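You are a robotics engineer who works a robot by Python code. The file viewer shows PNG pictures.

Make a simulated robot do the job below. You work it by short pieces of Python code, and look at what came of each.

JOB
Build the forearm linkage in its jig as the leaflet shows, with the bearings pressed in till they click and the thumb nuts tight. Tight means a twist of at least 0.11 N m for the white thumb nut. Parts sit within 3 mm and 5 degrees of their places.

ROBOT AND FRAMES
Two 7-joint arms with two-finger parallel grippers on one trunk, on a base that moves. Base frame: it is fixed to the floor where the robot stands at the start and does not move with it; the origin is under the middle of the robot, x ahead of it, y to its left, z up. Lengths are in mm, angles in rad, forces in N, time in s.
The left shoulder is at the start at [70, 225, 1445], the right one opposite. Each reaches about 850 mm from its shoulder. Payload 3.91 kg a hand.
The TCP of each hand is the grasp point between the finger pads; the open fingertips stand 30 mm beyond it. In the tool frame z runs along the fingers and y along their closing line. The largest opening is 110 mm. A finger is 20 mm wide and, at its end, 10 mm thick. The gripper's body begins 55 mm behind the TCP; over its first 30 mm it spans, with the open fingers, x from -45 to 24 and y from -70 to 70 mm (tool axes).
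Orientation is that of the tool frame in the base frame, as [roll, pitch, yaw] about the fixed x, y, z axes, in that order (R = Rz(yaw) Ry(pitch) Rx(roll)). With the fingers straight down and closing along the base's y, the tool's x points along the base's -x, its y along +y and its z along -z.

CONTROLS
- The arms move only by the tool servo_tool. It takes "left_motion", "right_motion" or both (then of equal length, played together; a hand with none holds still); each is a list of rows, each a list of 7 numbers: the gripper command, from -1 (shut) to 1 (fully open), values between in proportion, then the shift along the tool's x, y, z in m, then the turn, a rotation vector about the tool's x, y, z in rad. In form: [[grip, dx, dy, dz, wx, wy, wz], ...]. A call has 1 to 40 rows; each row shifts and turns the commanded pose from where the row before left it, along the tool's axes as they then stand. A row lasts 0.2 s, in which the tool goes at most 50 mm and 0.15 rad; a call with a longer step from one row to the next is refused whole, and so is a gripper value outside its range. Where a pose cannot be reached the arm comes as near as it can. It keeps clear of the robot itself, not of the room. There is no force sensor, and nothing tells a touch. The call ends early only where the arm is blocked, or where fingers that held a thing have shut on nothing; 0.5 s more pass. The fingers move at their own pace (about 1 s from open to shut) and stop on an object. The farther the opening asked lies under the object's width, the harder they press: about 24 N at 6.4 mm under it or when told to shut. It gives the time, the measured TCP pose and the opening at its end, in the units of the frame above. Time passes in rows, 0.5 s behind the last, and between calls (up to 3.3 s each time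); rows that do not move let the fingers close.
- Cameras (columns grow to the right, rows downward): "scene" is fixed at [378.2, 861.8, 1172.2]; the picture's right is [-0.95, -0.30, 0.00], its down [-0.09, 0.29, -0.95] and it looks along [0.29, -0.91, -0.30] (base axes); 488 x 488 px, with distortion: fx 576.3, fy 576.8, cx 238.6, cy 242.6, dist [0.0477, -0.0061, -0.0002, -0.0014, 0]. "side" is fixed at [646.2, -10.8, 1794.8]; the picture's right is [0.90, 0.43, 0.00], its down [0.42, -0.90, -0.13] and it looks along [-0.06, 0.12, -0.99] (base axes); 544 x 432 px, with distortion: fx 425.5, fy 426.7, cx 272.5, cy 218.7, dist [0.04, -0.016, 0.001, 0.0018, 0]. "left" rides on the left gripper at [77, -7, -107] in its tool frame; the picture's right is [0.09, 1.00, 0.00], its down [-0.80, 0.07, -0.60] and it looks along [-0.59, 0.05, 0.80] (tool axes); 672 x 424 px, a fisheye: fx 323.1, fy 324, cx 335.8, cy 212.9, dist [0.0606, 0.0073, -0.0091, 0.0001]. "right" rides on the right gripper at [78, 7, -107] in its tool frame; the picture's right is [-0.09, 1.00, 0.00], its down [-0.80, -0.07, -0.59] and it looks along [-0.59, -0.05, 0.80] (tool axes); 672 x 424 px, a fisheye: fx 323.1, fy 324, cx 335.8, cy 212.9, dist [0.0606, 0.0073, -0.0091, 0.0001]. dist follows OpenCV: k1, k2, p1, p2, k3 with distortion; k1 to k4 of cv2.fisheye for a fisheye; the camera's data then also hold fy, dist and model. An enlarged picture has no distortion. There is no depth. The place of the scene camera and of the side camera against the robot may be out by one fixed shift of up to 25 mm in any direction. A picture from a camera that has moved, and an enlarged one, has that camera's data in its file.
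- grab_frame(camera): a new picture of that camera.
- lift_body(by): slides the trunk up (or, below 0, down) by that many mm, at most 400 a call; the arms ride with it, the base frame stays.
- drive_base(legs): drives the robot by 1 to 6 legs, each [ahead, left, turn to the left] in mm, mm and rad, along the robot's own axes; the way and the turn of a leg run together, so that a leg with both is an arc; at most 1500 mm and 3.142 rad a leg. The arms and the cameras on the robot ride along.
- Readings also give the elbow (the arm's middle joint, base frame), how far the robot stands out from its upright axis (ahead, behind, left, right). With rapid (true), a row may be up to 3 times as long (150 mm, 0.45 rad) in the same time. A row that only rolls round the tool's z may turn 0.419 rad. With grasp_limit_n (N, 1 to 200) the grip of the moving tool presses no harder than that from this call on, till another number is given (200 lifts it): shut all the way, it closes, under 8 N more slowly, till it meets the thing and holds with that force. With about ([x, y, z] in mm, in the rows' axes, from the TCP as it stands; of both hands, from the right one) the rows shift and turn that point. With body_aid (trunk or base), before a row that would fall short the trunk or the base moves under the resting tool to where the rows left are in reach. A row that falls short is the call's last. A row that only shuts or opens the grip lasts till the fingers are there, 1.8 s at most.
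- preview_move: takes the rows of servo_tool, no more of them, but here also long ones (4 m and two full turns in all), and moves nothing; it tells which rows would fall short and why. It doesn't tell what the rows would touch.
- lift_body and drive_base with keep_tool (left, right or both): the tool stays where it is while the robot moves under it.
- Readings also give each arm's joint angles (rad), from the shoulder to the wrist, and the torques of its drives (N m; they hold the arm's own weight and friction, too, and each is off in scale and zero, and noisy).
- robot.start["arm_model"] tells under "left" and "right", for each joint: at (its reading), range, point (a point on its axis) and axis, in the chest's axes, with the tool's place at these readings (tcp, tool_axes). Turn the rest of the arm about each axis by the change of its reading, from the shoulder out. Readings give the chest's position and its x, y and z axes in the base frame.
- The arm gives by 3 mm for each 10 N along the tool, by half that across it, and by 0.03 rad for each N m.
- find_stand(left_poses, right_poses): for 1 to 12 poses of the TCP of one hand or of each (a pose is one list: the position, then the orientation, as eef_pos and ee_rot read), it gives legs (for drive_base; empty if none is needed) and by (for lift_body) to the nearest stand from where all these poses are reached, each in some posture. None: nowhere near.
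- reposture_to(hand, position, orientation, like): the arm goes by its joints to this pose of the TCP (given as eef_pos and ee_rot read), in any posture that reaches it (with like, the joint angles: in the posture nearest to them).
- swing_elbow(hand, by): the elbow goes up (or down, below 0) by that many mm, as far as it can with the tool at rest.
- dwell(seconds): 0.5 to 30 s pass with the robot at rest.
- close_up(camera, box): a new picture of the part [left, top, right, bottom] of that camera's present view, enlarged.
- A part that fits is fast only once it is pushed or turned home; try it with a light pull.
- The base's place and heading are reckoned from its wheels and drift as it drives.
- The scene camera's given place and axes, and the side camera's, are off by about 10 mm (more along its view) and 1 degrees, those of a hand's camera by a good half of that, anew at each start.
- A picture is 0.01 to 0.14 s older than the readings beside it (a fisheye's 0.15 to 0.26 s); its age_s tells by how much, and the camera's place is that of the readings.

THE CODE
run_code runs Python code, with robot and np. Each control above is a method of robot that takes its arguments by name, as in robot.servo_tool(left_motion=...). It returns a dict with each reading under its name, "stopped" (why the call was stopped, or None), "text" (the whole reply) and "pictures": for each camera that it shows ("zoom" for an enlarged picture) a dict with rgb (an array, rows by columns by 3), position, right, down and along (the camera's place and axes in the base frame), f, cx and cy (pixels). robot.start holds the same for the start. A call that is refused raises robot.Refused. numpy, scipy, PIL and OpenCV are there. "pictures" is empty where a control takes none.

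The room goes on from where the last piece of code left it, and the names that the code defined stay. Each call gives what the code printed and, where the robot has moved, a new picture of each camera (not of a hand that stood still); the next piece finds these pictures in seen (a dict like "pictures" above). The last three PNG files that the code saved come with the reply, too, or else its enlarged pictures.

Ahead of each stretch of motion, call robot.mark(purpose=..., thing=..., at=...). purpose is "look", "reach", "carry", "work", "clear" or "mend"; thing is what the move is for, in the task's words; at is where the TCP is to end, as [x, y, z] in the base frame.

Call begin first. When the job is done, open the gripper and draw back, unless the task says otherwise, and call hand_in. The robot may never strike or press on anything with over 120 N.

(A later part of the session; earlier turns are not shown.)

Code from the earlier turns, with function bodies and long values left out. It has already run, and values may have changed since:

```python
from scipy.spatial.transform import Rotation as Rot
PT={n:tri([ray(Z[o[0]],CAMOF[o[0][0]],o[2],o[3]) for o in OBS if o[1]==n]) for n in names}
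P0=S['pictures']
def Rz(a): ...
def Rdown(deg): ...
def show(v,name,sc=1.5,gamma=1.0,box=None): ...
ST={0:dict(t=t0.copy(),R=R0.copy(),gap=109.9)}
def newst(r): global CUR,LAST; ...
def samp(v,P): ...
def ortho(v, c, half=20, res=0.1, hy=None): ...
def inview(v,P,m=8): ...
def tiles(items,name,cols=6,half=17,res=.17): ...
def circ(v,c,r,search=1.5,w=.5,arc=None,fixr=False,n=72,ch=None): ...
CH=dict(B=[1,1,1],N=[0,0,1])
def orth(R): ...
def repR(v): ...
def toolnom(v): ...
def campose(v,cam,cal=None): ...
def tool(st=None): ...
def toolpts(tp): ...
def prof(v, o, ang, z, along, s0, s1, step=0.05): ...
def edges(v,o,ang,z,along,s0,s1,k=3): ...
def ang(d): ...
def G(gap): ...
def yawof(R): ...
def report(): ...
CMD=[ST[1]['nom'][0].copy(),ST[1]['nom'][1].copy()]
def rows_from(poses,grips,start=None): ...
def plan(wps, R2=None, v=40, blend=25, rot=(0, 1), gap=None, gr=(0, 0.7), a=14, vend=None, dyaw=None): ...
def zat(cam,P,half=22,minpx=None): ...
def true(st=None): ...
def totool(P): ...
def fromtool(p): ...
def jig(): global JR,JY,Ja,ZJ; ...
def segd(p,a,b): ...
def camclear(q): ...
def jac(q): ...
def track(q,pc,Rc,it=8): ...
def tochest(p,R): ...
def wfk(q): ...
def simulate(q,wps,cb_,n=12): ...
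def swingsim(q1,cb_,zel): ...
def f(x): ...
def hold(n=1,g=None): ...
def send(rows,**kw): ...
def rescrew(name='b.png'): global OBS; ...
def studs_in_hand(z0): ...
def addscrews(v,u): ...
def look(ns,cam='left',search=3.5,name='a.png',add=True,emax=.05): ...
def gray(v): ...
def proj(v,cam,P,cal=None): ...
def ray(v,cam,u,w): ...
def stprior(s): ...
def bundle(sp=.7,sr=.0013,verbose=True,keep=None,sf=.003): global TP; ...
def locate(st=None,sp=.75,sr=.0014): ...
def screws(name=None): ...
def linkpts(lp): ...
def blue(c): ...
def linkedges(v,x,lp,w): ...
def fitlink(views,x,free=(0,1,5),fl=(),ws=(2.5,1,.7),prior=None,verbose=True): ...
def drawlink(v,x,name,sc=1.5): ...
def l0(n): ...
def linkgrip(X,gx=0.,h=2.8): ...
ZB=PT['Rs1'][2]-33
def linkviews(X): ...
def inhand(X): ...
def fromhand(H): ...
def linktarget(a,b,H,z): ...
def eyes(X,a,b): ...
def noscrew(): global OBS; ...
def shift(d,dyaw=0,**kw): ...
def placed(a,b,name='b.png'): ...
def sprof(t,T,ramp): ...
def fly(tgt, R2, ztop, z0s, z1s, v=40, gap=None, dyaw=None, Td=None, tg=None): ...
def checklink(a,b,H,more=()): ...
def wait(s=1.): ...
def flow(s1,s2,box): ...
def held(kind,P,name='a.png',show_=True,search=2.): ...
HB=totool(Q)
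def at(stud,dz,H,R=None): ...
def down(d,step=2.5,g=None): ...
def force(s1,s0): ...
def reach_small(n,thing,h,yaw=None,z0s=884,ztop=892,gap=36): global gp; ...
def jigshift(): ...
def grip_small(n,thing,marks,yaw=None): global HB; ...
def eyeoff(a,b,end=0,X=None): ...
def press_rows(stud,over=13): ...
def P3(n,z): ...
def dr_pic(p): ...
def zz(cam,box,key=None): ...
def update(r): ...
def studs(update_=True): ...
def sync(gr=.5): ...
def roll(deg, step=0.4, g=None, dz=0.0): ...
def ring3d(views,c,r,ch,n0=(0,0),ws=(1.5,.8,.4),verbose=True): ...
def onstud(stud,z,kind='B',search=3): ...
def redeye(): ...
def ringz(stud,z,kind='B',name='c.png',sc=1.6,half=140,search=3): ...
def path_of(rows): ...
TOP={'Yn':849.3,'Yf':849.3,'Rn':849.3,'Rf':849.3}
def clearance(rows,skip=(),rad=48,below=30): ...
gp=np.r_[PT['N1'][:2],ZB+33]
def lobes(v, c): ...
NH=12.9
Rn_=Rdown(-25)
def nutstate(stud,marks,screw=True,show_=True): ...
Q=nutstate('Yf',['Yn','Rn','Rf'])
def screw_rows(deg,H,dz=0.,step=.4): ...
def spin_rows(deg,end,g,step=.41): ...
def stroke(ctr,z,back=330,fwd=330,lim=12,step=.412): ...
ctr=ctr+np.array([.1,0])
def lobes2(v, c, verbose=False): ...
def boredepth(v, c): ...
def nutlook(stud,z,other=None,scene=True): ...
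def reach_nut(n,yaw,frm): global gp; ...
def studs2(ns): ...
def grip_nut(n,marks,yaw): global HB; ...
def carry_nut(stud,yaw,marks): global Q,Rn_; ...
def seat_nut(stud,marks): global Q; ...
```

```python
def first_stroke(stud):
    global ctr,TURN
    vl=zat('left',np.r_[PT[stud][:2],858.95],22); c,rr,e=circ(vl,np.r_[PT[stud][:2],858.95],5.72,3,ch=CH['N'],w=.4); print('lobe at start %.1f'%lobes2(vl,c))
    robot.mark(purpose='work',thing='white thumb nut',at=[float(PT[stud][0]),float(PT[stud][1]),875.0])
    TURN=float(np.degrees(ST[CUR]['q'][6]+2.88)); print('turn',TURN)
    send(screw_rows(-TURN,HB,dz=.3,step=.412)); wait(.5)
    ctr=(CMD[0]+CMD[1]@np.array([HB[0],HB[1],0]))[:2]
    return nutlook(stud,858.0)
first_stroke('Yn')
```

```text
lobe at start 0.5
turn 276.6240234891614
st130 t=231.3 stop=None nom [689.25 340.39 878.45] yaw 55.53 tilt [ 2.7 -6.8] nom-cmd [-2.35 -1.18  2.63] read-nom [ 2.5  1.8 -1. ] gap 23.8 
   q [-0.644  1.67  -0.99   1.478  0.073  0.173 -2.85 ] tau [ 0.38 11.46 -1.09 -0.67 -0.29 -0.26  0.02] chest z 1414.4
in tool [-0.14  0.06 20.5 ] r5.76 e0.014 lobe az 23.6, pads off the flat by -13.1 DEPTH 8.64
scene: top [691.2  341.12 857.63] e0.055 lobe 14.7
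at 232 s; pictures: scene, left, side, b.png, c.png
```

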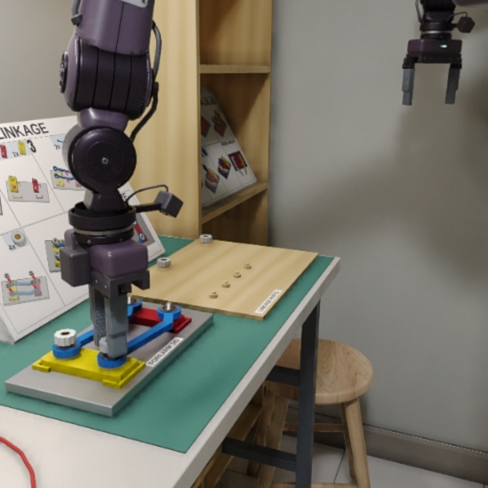

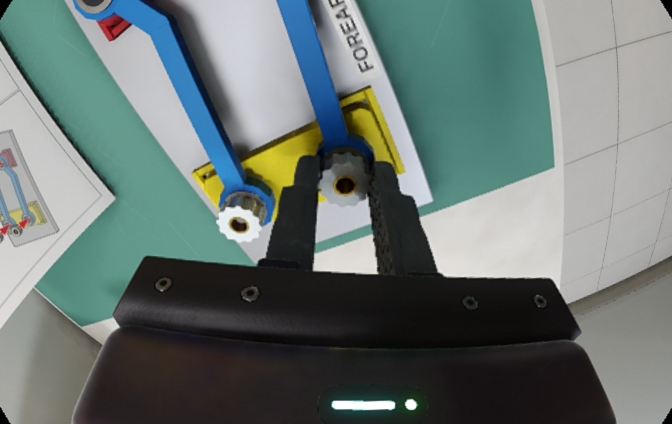

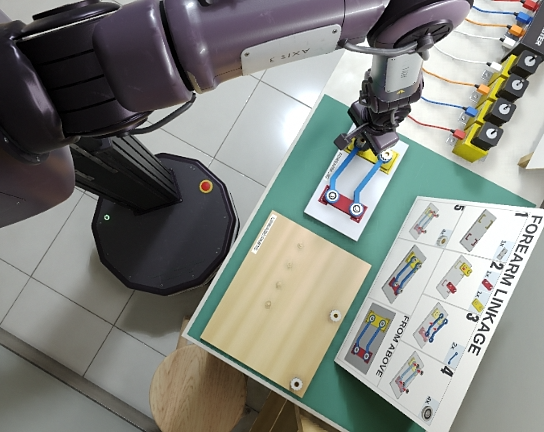

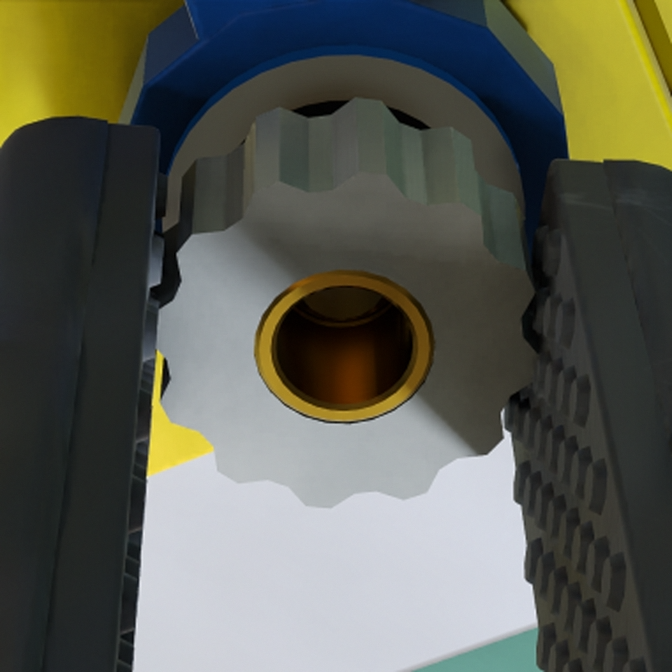

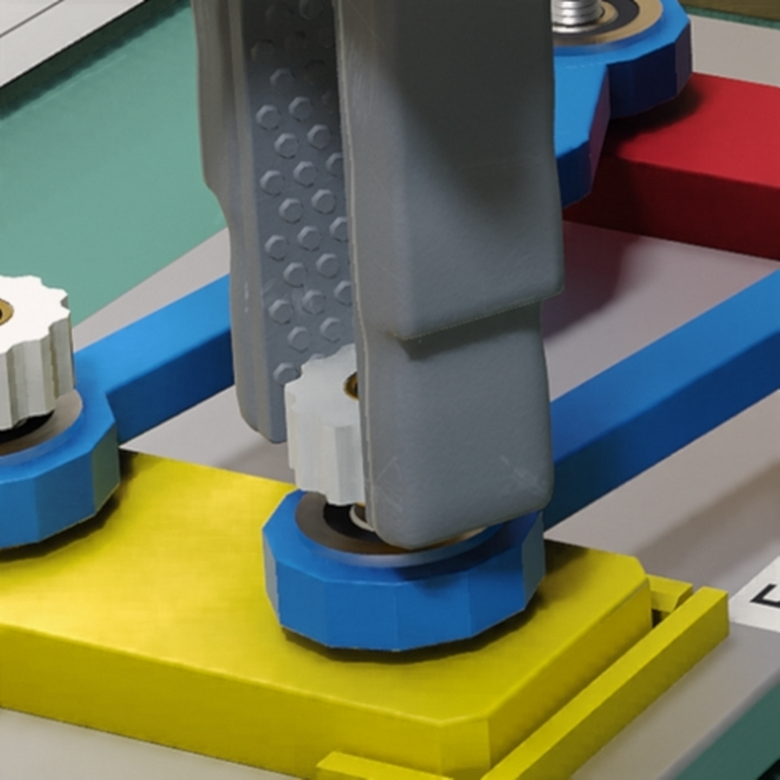

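```python
stroke(ctr,877.2,back=329,fwd=329,lim=200); TURN+=329
dp=nutlook('Yn',856.8)
assert abs(dp-7.5)<.3
stroke(ctr,876.2,back=329,fwd=329,lim=200); TURN+=329
dp=nutlook('Yn',855.7); print(TURN)
```

```text
st132 t=239.7 stop=None nom [689.65 341.22 876.75] yaw 55.12 tilt [ 1.9 -4.8] nom-cmd [-1.76 -0.09  0.69] read-nom [ 3.1 -0.1 -0.6] gap 23.9 
   q [-0.583  1.663 -1.038  1.477  0.061  0.171 -2.868] tau [ 0.43 12.78 -1.46 -0.7  -0.19 -0.28  0.04] chest z 1414.4
tau7 [0.04, 0.0]
in tool [-0.19  0.07 20.05] r5.76 e0.015 lobe az 23.9, pads off the flat by -13.8 DEPTH 7.54
scene: top [691.16 341.11 856.41] e0.087 lobe 12.8
st134 t=247.7 stop=None nom [690.9  340.3  876.03] yaw 54.94 tilt [-0.5 -6.7] nom-cmd [-0.5  -1.01  0.97] read-nom [ 0.5  1.1 -1. ] gap 23.9 
   q [-0.543  1.658 -1.073  1.475  0.054  0.173 -2.875] tau [ 1.06 14.16 -1.79 -0.49 -0.48 -0.19  0.06] chest z 1415.1
tau7 [0.06, 0.07]
in tool [-1.16  0.09 20.44] r5.76 e0.012 lobe az 24.1, pads off the flat by -14.1 DEPTH 6.45
scene: top [691.23 341.14 855.5 ] e0.050 lobe 26.0
934.6240234891613
at 248 s; pictures: scene, side, b.png, c.png
```

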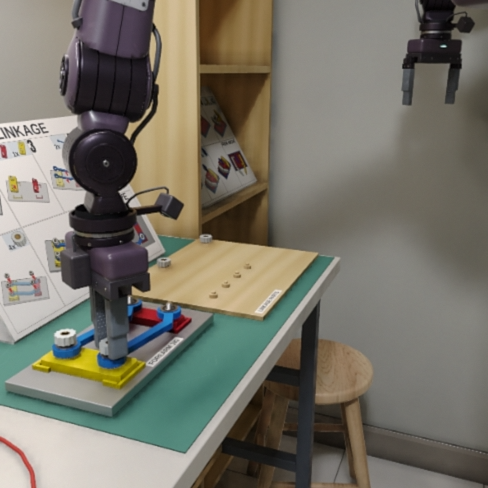

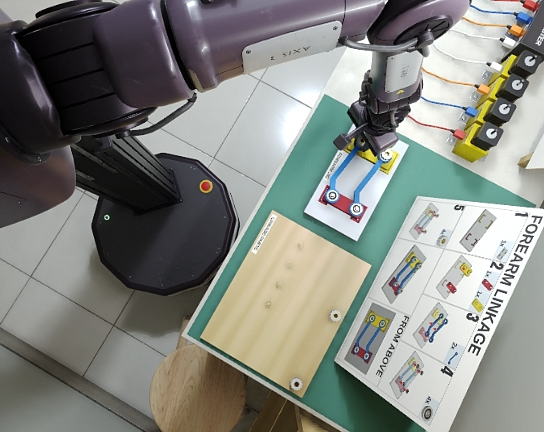

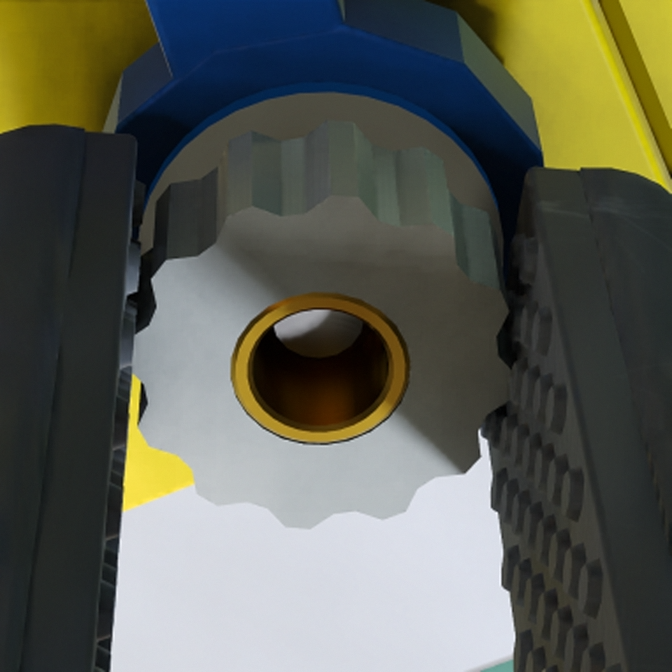

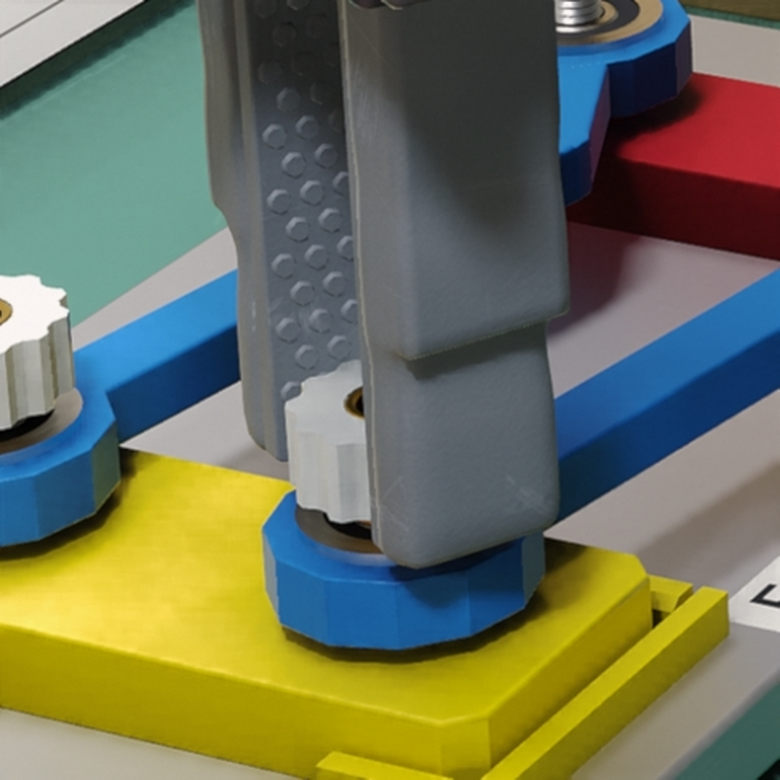

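```python
def last_stroke(ctr,z,back=329,fwd=205):
    tail=[.28,.17,.09,.04,.02,.012,.008]; main=fwd-np.degrees(sum(tail))
    send(hold(1,G(32))+spin_rows(back,np.r_[ctr,z],G(32),step=.412)+hold(1,-1)+roll(-main,step=.412,dz=.6)+[[-1,0,0,0,0,0,a] for a in tail],grasp_limit_n=200); wait(.5)
    print('tau7',[float(ST[s]['tau'][6]) for s in (CUR-1,CUR)])
last_stroke(ctr,875.4)
dp=nutlook('Yn',855.2)
```

```text
st136 t=255.8 stop=None nom [692.77 339.21 874.83] yaw 179.62 tilt [ 7.6 -0.9] nom-cmd [ 1.36 -2.1   0.03] read-nom [ 0.9  2.3 -1.1] gap 24.1 
   q [-0.407  1.648 -1.187  1.471  0.03   0.166 -0.717] tau [-0.42 14.22 -1.15 -0.94 -0.62 -0.14 -0.15] chest z 1415.2
tau7 [-0.15, -0.12]
in tool [-1.34  0.12 19.68] r5.77 e0.011 lobe az 0.2, pads off the flat by 14.4 DEPTH 5.86
scene: top [691.28 341.18 854.98] e0.078 lobe 28.3
at 256 s; pictures: scene, left, side, b.png, c.png
```

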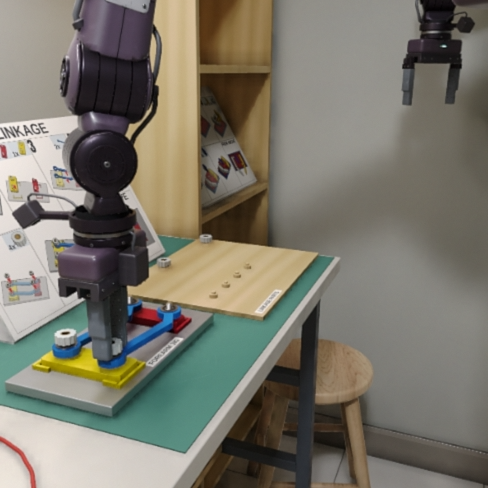

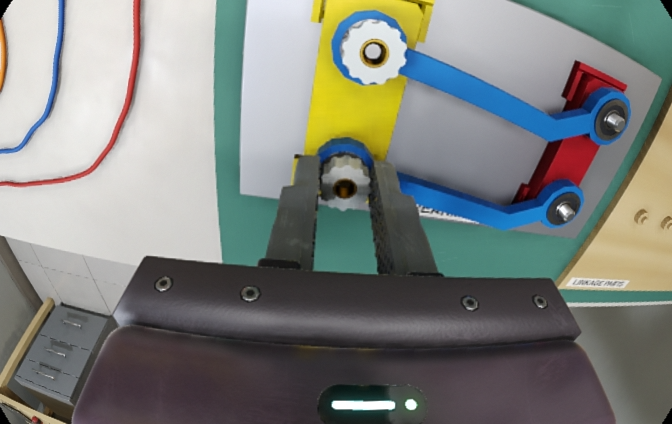

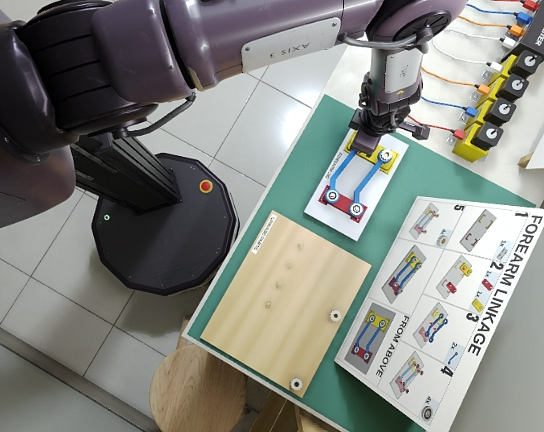

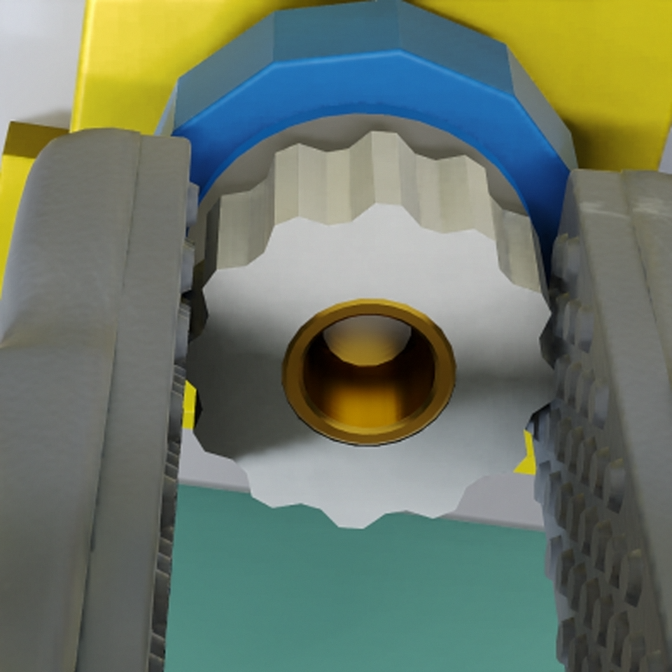

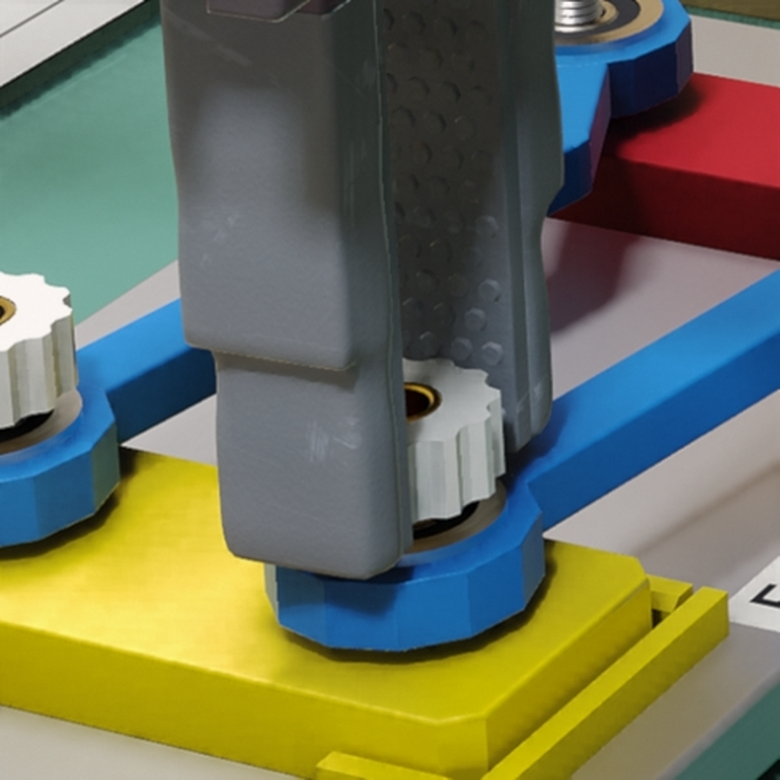

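```python
def plane(cam,a,b):
    t,d1=ray(P0[cam],cam,*a); t,d2=ray(P0[cam],cam,*b); n=np.cross(d1,d2); return t,n/np.linalg.norm(n)
ts,ns=plane('side',(335,362),(455,432))
E=[]
for uv in [(165,252),(92,114)]:
    t,d=ray(P0['scene'],'scene',*uv); E.append(t+d*((ts-t)@ns)/(d@ns))
t,d=ray(P0['side'],'side',417,197); E.append(t+d*(E[0][2]-t[2])/d[2]); E=np.array(E); print(E.round(0))
nl=np.cross(E[1]-E[0],E[2]-E[0]); nl/=np.linalg.norm(nl); nl*=np.sign(nl[2]); print(nl)
BODY=np.array([[x,y,-55] for x in (-45,24) for y in (-72,72)]+[[x,y,30] for x in (-10,10) for y in (-30,30)]+[[115,y,-90] for y in (-30,20)])
def leafclear(rows):
    t,R=CMD[0].copy(),CMD[1].copy(); m=[]
    for w in rows: t=t+R@np.array(w[1:4])*1000; R=R@Rot.from_rotvec(w[4:]).as_matrix(); m.append(((t+BODY@R.T-E[0])@nl).min())
    return min(m)
TOP['Yn']=855.3
for n in ('N3','N4'):
  for yaw in (-90,-64.6):
    rows=fly(np.r_[PT[n][:2],ZB+35],Rdown(yaw),898,890,860,gap=36,tg=0); print(n,yaw,len(rows),clearance(rows,skip=('Yn',)),round(leafclear(rows),1),robot.preview_move(left_motion=rows)['text'][:200])
```

```text
[[ 839. -131.  805.]
 [ 973. -115. 1070.]
 [ 864.  291.  805.]]
[-0.892  0.054  0.449]
N3 -90 20 {'Rn': 18.7, 'Rf': 18.7} 18.0 every row is in reach
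N3 -64.6 23 {'Rn': 18.7, 'Rf': 18.7} 8.9 every row is in reach
N4 -90 24 {'Rn': 18.7, 'Rf': 18.7} 25.1 every row is in reach
N4 -64.6 24 {'Rn': 18.7, 'Rf': 18.7} 16.0 every row is in reach
at 256 s; pictures: scene, side
```

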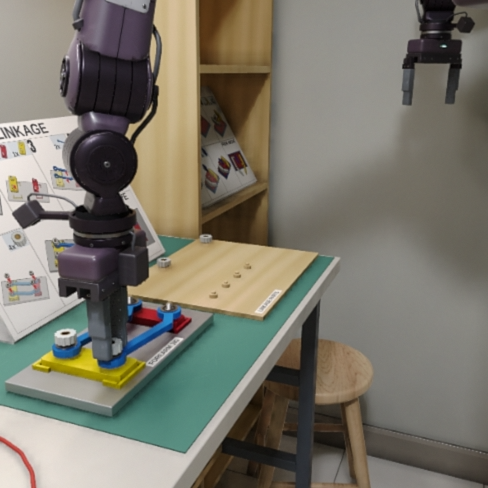

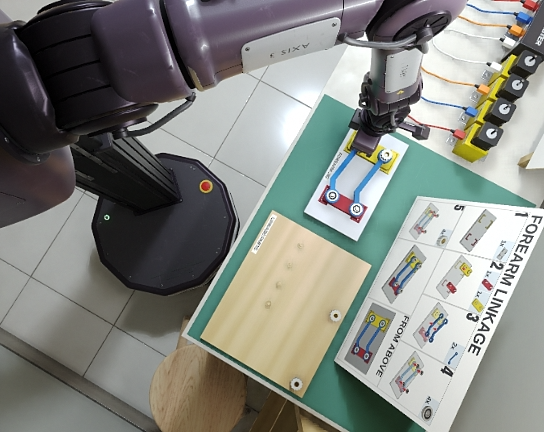

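```python
rows=fly(np.r_[PT['N3'][:2],ZB+33],Rdown(-95),898,890,860,gap=36,tg=0); print(leafclear(rows)); assert leafclear(rows)>15
reach_nut('N3',-95,'Yn')
studs2(['Rn','Rf'])
look(['N3','P2','P3','P4'],name='a.png'); locate(); rescrew()
show(zat('scene',PT['N3']+[0,0,30],70),'b.png',1.6)
show(zat('scene',[PT['Yf'],PT['Yn']],30),'c.png',1.8)
```

```text
18.49712077033323
20 {'Rn': 18.7, 'Rf': 18.7}
st138 t=261.2 stop=None nom [796.2  -35.36 844.94] yaw -94.99 tilt [4.  0.8] nom-cmd [-1.44  1.46 -0.44] read-nom [ 1.1  0.1 -0.6] gap 35.8 
   q [ 0.363  0.859 -0.646  1.086 -1.079 -0.496  0.483] tau [11.52  9.56  5.67  5.2   0.02  0.03  0.  ] chest z 1415.5
Rn {'scene': [-0.03, 0.04]}
Rf {'scene': [-0.01, 0.02]}
N3 [-1.48 -0.68] r5.72 e0.017; P2 [ 3.64 -3.68] r2.65 e0.157 BAD; P3 [-0.31  0.26] r2.97 e0.074 BAD; P4 [-0.35  0.54] r2.93 e0.082 BAD
locate n 1 rms 0.06 [] true [797.44 -35.76 844.72] yaw -95.07 tilt [3.9 0.1] true-cmd [-0.21  1.06 -0.67]
[[-0.2, -1.6, 84.9], [-0.4, -1.8, 81.0], [-0.6, -1.4, 83.7], [-0.8, -1.2, 88.2]]
locate n 5 rms 0.26 [] true [797.42 -35.45 845.22] yaw -95.05 tilt [3.6 0.3] true-cmd [-0.22  1.37 -0.16]
at 262 s; pictures: scene, left, side, a.png, b.png, c.png
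```

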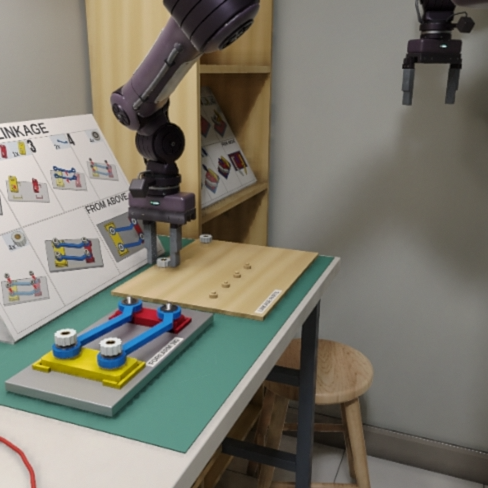

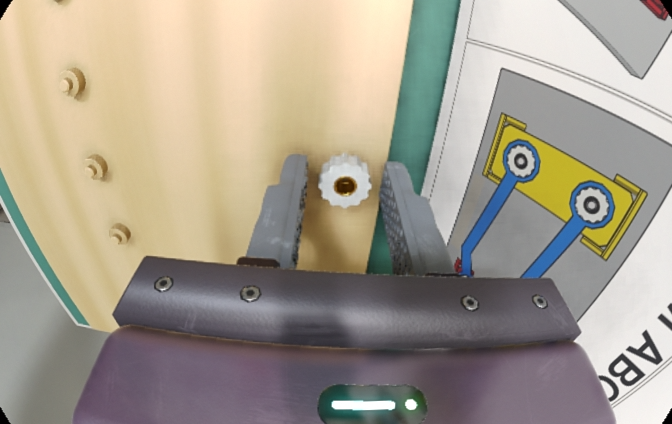

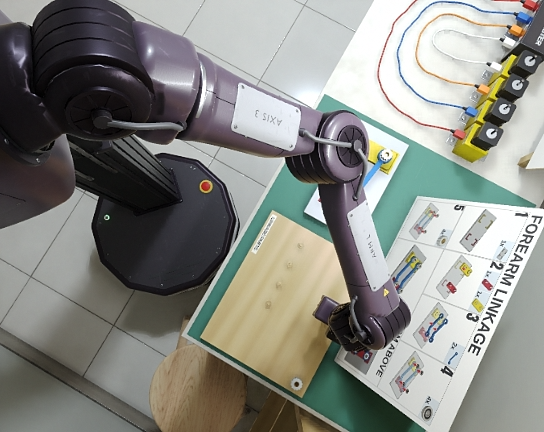

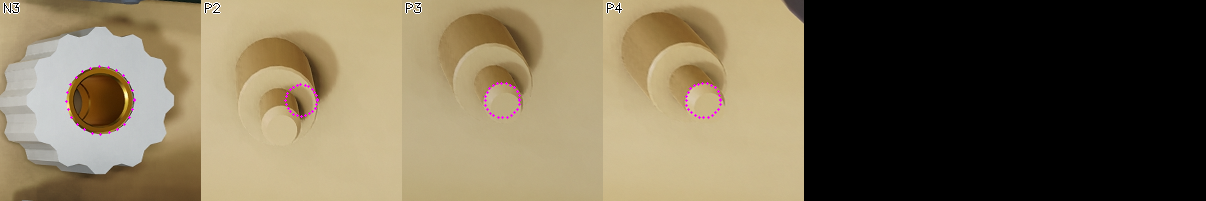

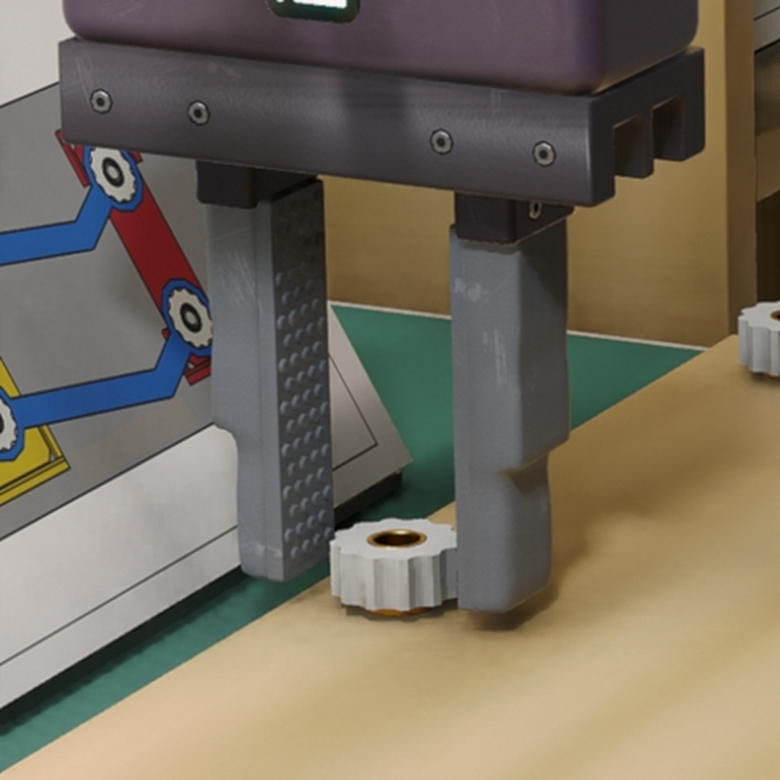

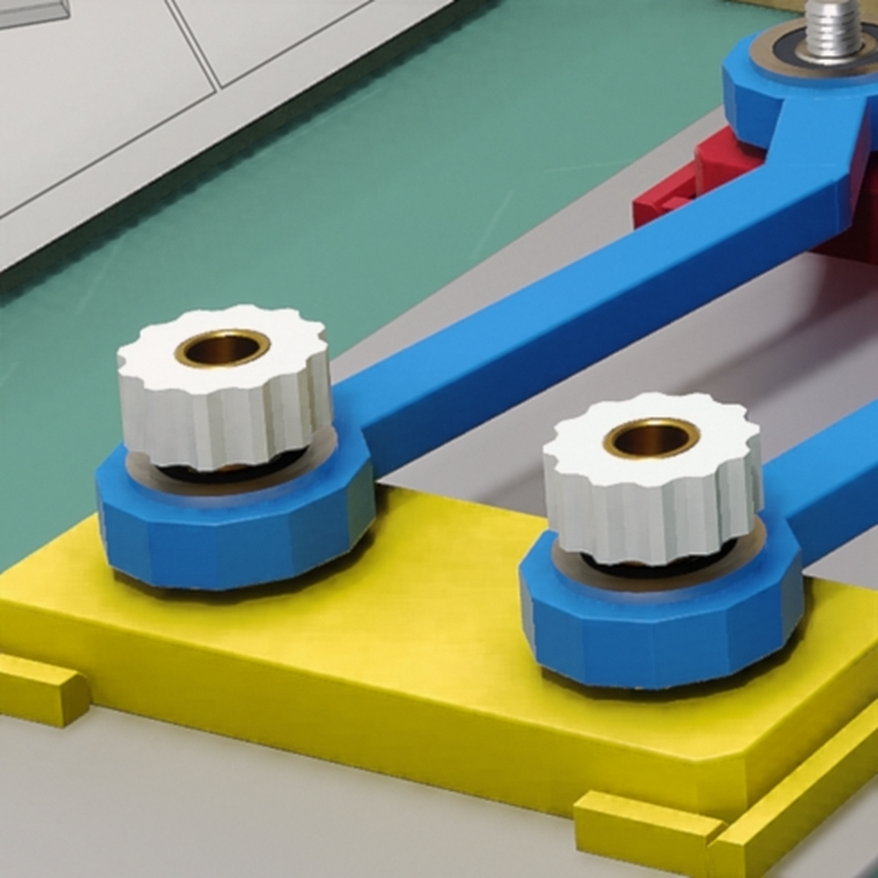

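```python
grip_nut('N3',['N3'],-95)
rows=fly(at('Rn',NH+5.5,HB,Rdown(-33)),Rdown(-33),899,862,888,v=36); print(leafclear(rows)); assert leafclear(rows)>15
carry_nut('Rn',-33,['P1'])
```

```text
true [797.42 -35.45 845.22] yaw -95.05 tilt [3.6 0.3] true-cmd [-0.22  1.37 -0.16]
st140 t=262.8 stop=None nom [798.19 -37.64 842.88] yaw -95.08 tilt [3.2 2.8] nom-cmd [ 0.54 -0.82 -0.5 ] read-nom [-0.6  0.2  0.8] gap 23.9 
   q [ 0.37   0.85  -0.649  1.073 -1.077 -0.497  0.478] tau [11.58  9.82  5.66  5.27 -0.05 -0.05  0.09] chest z 1415.5
N3 [ 0.23 -1.11] r5.70 e0.016
locate n 1 rms 0.06 [] true [797.59 -37.21 842.87] yaw -95.11 tilt [2.8 1.3] true-cmd [-0.05 -0.39 -0.52]
[[0.6, -1.2, 84.0], [0.2, -1.2, 82.8], [0.0, -0.8, 79.9], [-0.6, -0.6, 85.7]]
locate n 5 rms 0.49 [] true [797.57 -37.04 843.16] yaw -95.06 tilt [2.9 1.8] true-cmd [-0.08 -0.23 -0.22]
HB [ 0.214 -0.002 19.862] 5.709092533299866 0.015817210002793673 moved [-0.    0.02  0.1 ] gap 23.9
19.055996900579473
15 {'Rn': 5.8}
st142 t=266.7 stop=None nom [680.12 201.61 886.93] yaw -32.71 tilt [-2.1  0.7] nom-cmd [-0.91  0.05 -0.64] read-nom [ 1.6 -0.2  0.3] gap 23.9 
   q [-0.742  1.728 -0.583  1.777 -0.236 -0.086  1.979] tau [ 4.38  9.87  1.57  1.35 -0.04  0.04  0.07] chest z 1415.8
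P1 [-1.15  1.98] r2.96 e0.083 BAD
locate n 0 rms 0.00 [] true [681.17 201.02 887.13] yaw -32.86 tilt [-1.1 -0.6] true-cmd [ 0.14 -0.54 -0.44]
[[1.4, -0.2, 35.3], [1.4, -2.6, 48.5], [1.4, -1.6, 51.9], [1.4, -1.8, 53.4]]
locate n 4 rms 0.97 [] true [680.94 200.84 887.44] yaw -32.86 tilt [-0.9 -0.1] true-cmd [-0.09 -0.72 -0.13]
held [680.66 200.9  867.56] in tool [ 0.26 -0.09 19.88] miss 0.21 [(np.float64(5.71), np.float64(0.011)), (np.float64(5.68), np.float64(0.113))]
rel stud [-0.19 -0.78 18.25] top 867.56
stud [0.02 0.04 0.  ] 3.058298326638833 0.06364786261272774
at 267 s; pictures: scene, left, side, b.png, c.png
```

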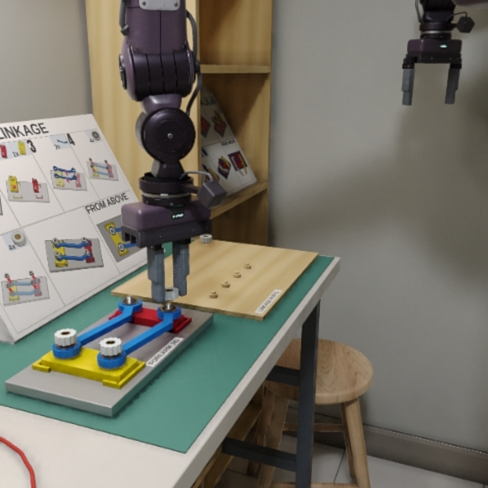

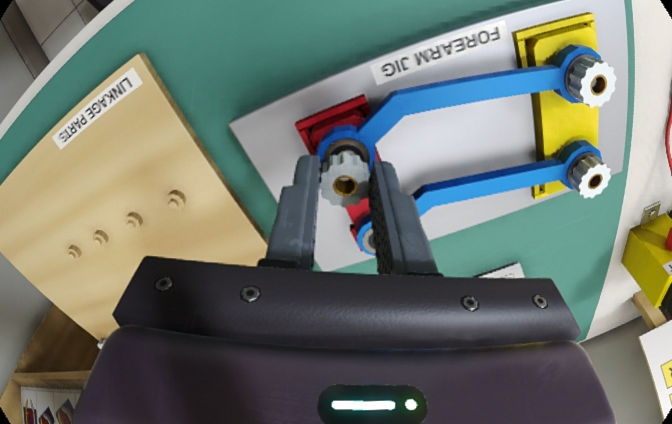

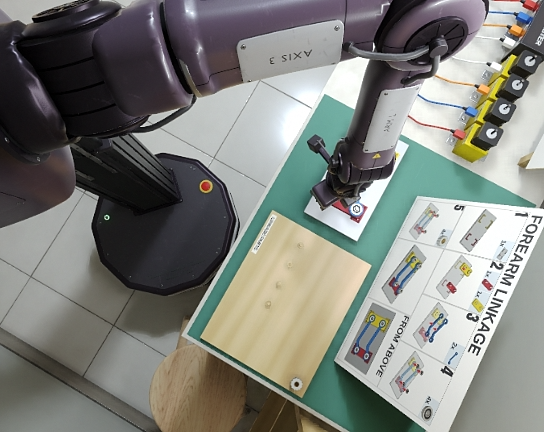

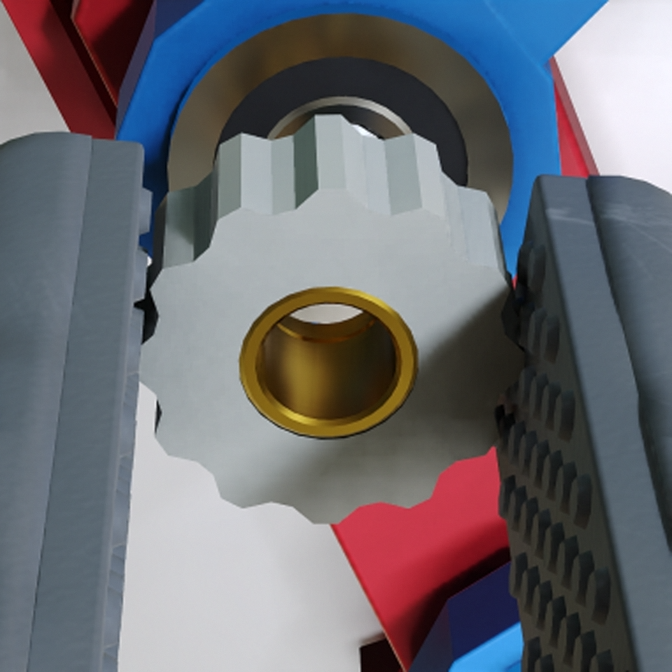

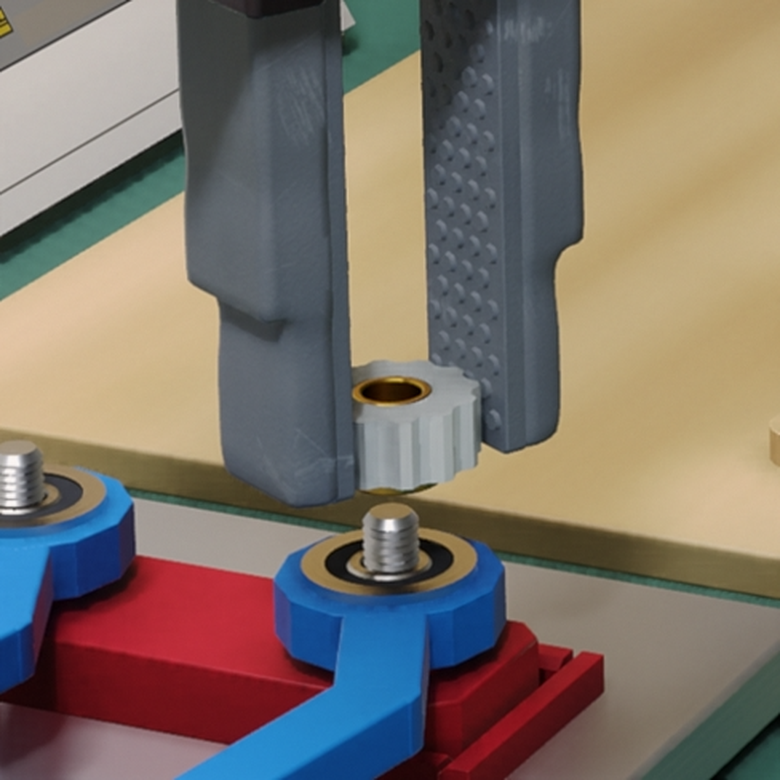

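```python
Q=Q-np.array([.1,.2,0])
seat_nut('Rn',['P1'])
```

```text
true [680.94 200.84 887.44] yaw -32.86 tilt [-0.9 -0.1] true-cmd [-0.09 -0.72 -0.13]
st144 t=268.4 stop=None nom [679.35 200.77 879.94] yaw -32.89 tilt [-0.7  3.2] nom-cmd [-1.88 -1.04  3.9 ] read-nom [ 2.1  0.3 -1.8] gap 23.9 
   q [-0.742  1.672 -0.55   1.742 -0.276 -0.094  1.937] tau [ 3.99  7.61  1.79  1.5   0.12 -0.03  0.03] chest z 1414.7
P1 [-3.36  1.78] r2.63 e0.131 BAD
locate n 0 rms 0.00 [] true [680.72 200.31 879.11] yaw -32.92 tilt [-0.4  2.9] true-cmd [-0.51 -1.5   3.08]
[[-2.8, 3.0, 36.5], [-3.2, 1.2, 48.1], [-3.0, 1.2, 50.1], [-3.0, 1.0, 51.4]]
locate n 4 rms 0.86 [] true [681.39 200.52 878.76] yaw -32.94 tilt [0.1 3.9] true-cmd [ 0.16 -1.29  2.72]
held [681.32 200.57 858.51] in tool [ 0.04 -0.07 20.25] miss 0.23 [(np.float64(5.71), np.float64(0.012)), (np.float64(5.8), np.float64(0.056))]
rel stud [ 0.47 -1.11  9.2 ] top 858.51
[-0.8  0.7  7.9]
at 269 s; pictures: scene, left, side, b.png, c.png
```

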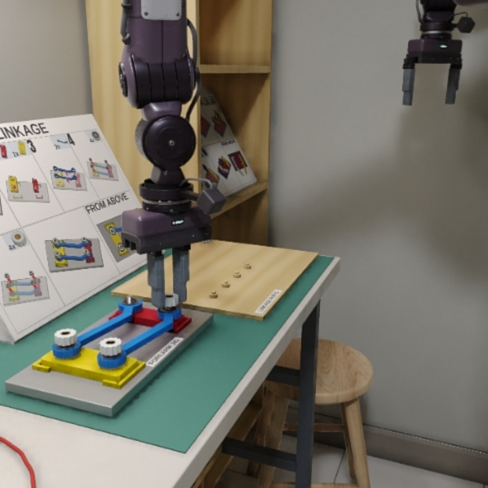

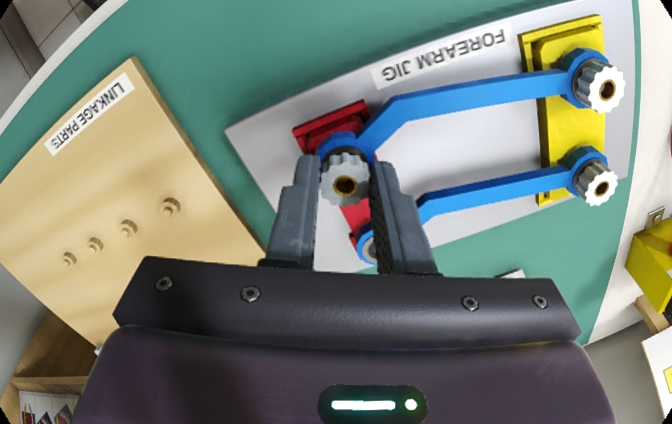

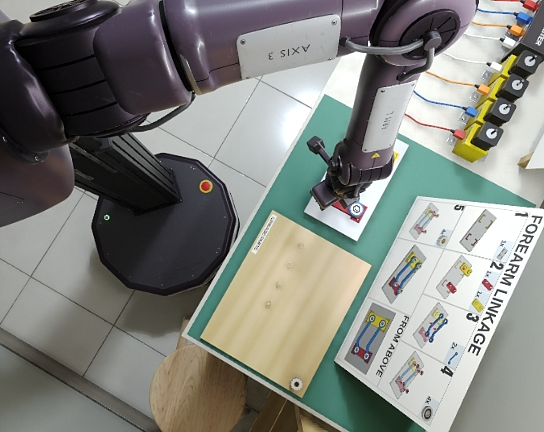

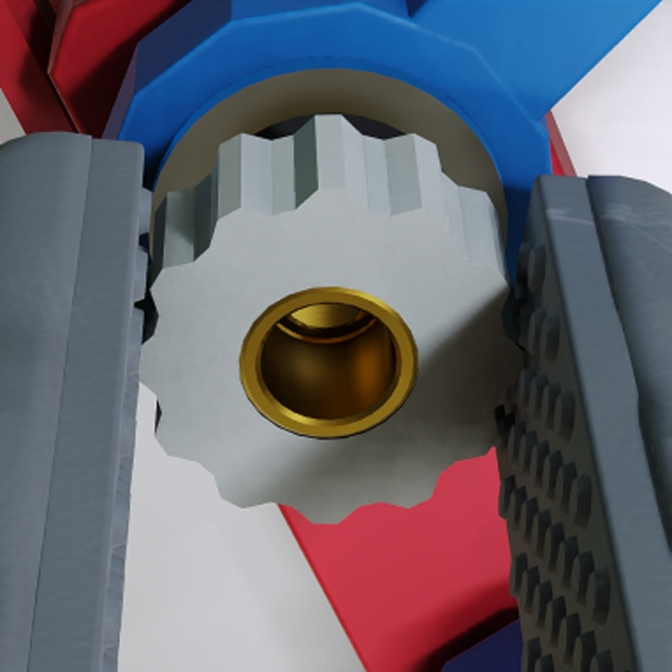

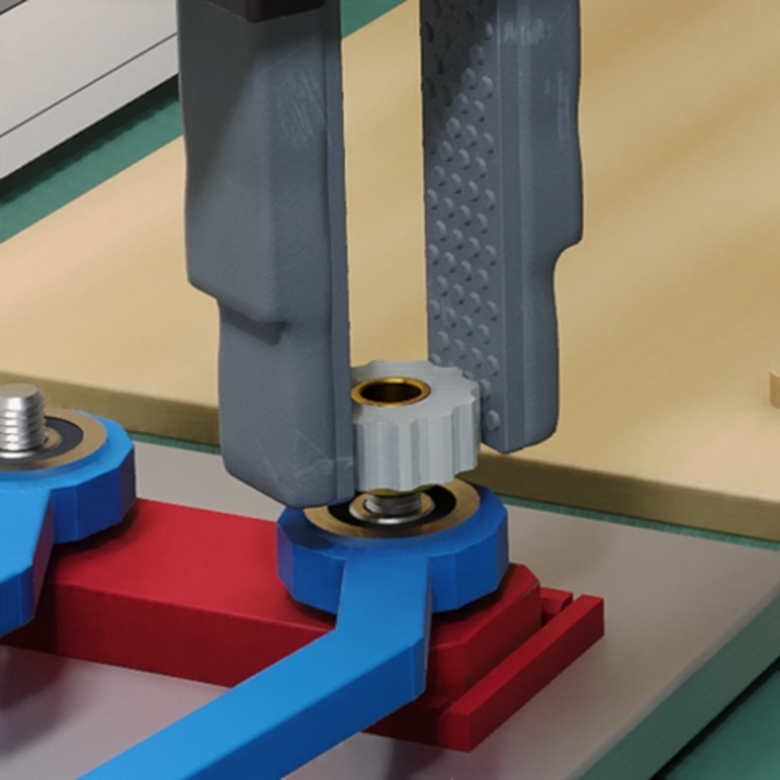

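```python
dp=first_stroke('Rn')
v2=zat('scene',PT['Rf']); c,rr,e=circ(v2,PT['Rf'],3.0,1.2,w=.35); print('Rf',(c-PT['Rf']).round(2),e)
```

```text
lobe at start 2.1
turn 276.1083614735437
st146 t=271.8 stop=None nom [679.41 201.13 878.19] yaw 50.90 tilt [ 2.9 -6.8] nom-cmd [-1.78 -0.96  2.45] read-nom [ 1.8  0.7 -1.8] gap 23.9 
   q [-0.843  1.693 -0.478  1.742 -0.237 -0.084 -2.868] tau [ 2.22  7.93  0.62  1.12 -0.12 -0.1   0.  ] chest z 1415.5
in tool [-0.11 -0.01 20.17] r5.72 e0.011 lobe az 26.1, pads off the flat by 9.7 DEPTH 8.62
scene: top [680.71 201.61 857.96] e0.029 lobe 26.9
Rf [-0.11 -0.09  0.  ] 0.06270948377227625
at 272 s; pictures: scene, left, side, b.png, c.png
```

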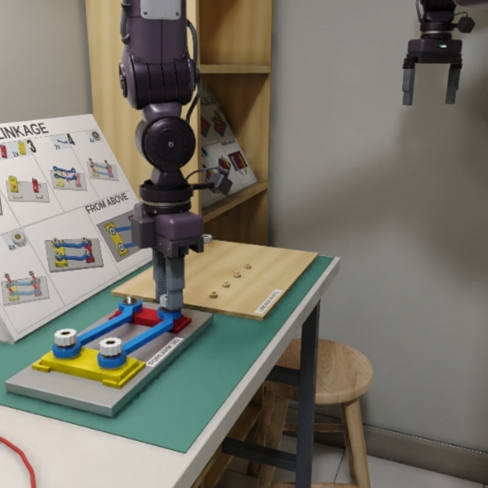

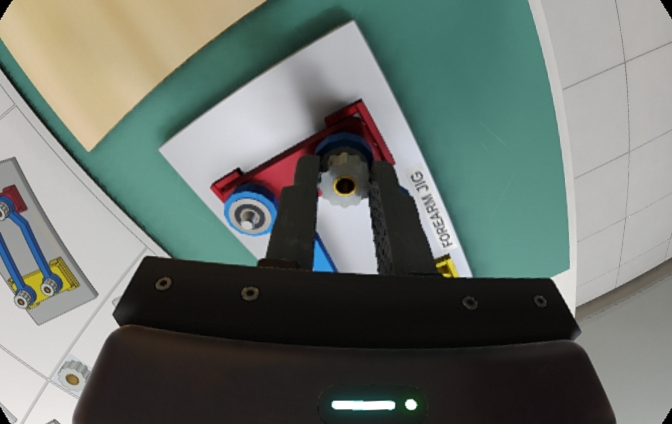

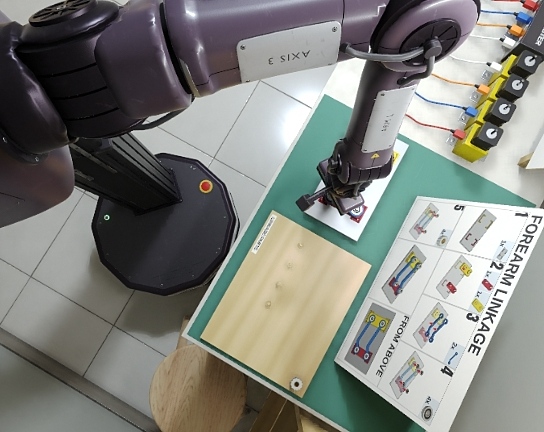

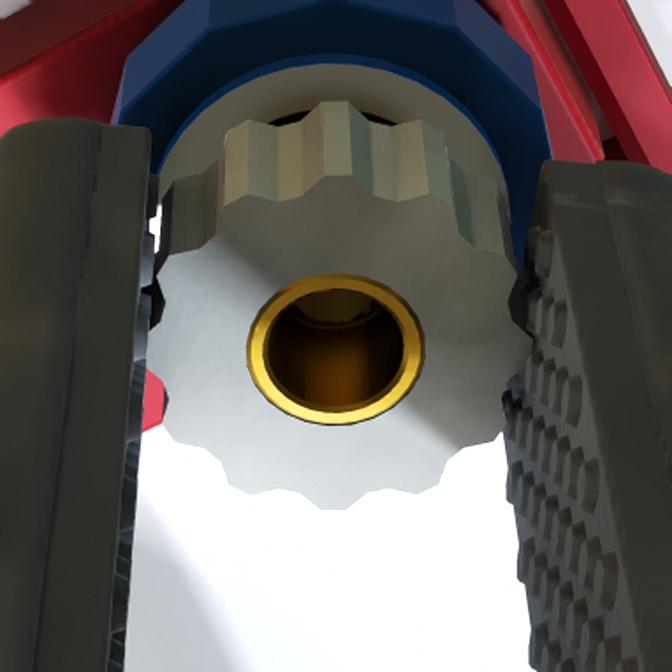

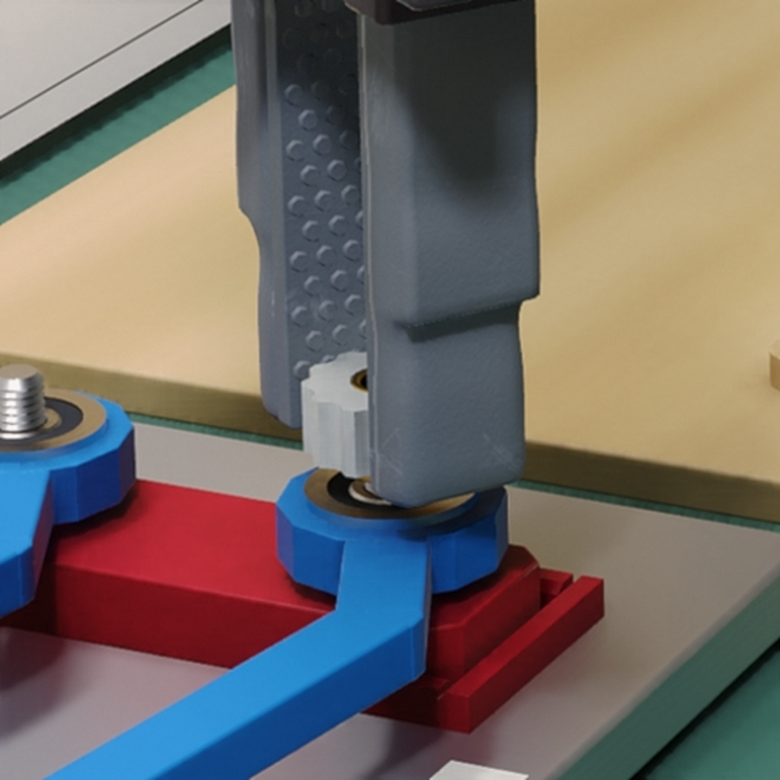

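```python
def run_down(stud):
    global TURN
    stroke(ctr,877.2,back=329,fwd=329,lim=200); TURN+=329
    dp=nutlook(stud,856.8); assert abs(dp-7.5)<.3
    stroke(ctr,876.2,back=329,fwd=329,lim=200); TURN+=329
    dp=nutlook(stud,855.7); assert abs(dp-6.42)<.2
    last_stroke(ctr,875.4,fwd=1080+45-TURN)
    return nutlook(stud,855.2)
run_down('Rn')
```

```text
st148 t=280.0 stop=None nom [680.34 201.04 874.97] yaw 51.07 tilt [-2.4 -0.4] nom-cmd [-0.71 -0.88 -1.09] read-nom [ 0.3  0.7 -0.5] gap 23.9 
   q [-0.724  1.674 -0.569  1.744 -0.274 -0.091 -2.88 ] tau [4.36 9.63 2.65 1.24 0.08 0.06 0.01] chest z 1410.4
tau7 [0.01, 0.05]
in tool [ 0.61 -0.03 18.24] r5.70 e0.013 lobe az 27.1, pads off the flat by 9.1 DEPTH 7.49
scene: top [680.71 201.61 856.94] e0.042 lobe 28.3
st150 t=288.0 stop=None nom [680.16 201.06 874.59] yaw 50.77 tilt [3.  0.9] nom-cmd [-0.89 -0.87 -0.47] read-nom [ 0.3 -0.3 -2. ] gap 24.0 
   q [-0.677  1.655 -0.606  1.742 -0.284 -0.105 -2.899] tau [ 4.43 10.2   2.38  1.63 -0.01  0.19  0.05] chest z 1412.5
tau7 [0.05, 0.11]
in tool [ 0.23  0.02 18.83] r5.73 e0.015 lobe az 27.0, pads off the flat by 8.7 DEPTH 8.74
scene: top [680.26 201.41 855.87] e0.035 lobe 28.7
Traceback (most recent call last):
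  File "code130", line 9, in <module>
    run_down('Rn')
    ~~~~~~~~^^^^^^
  File "code130", line 6, in run_down
    dp=nutlook(stud,855.7); assert abs(dp-6.42)<.2
                                   ^^^^^^^^^^^^^^^
AssertionError
at 288 s; pictures: scene, left, side, b.png, c.png
```

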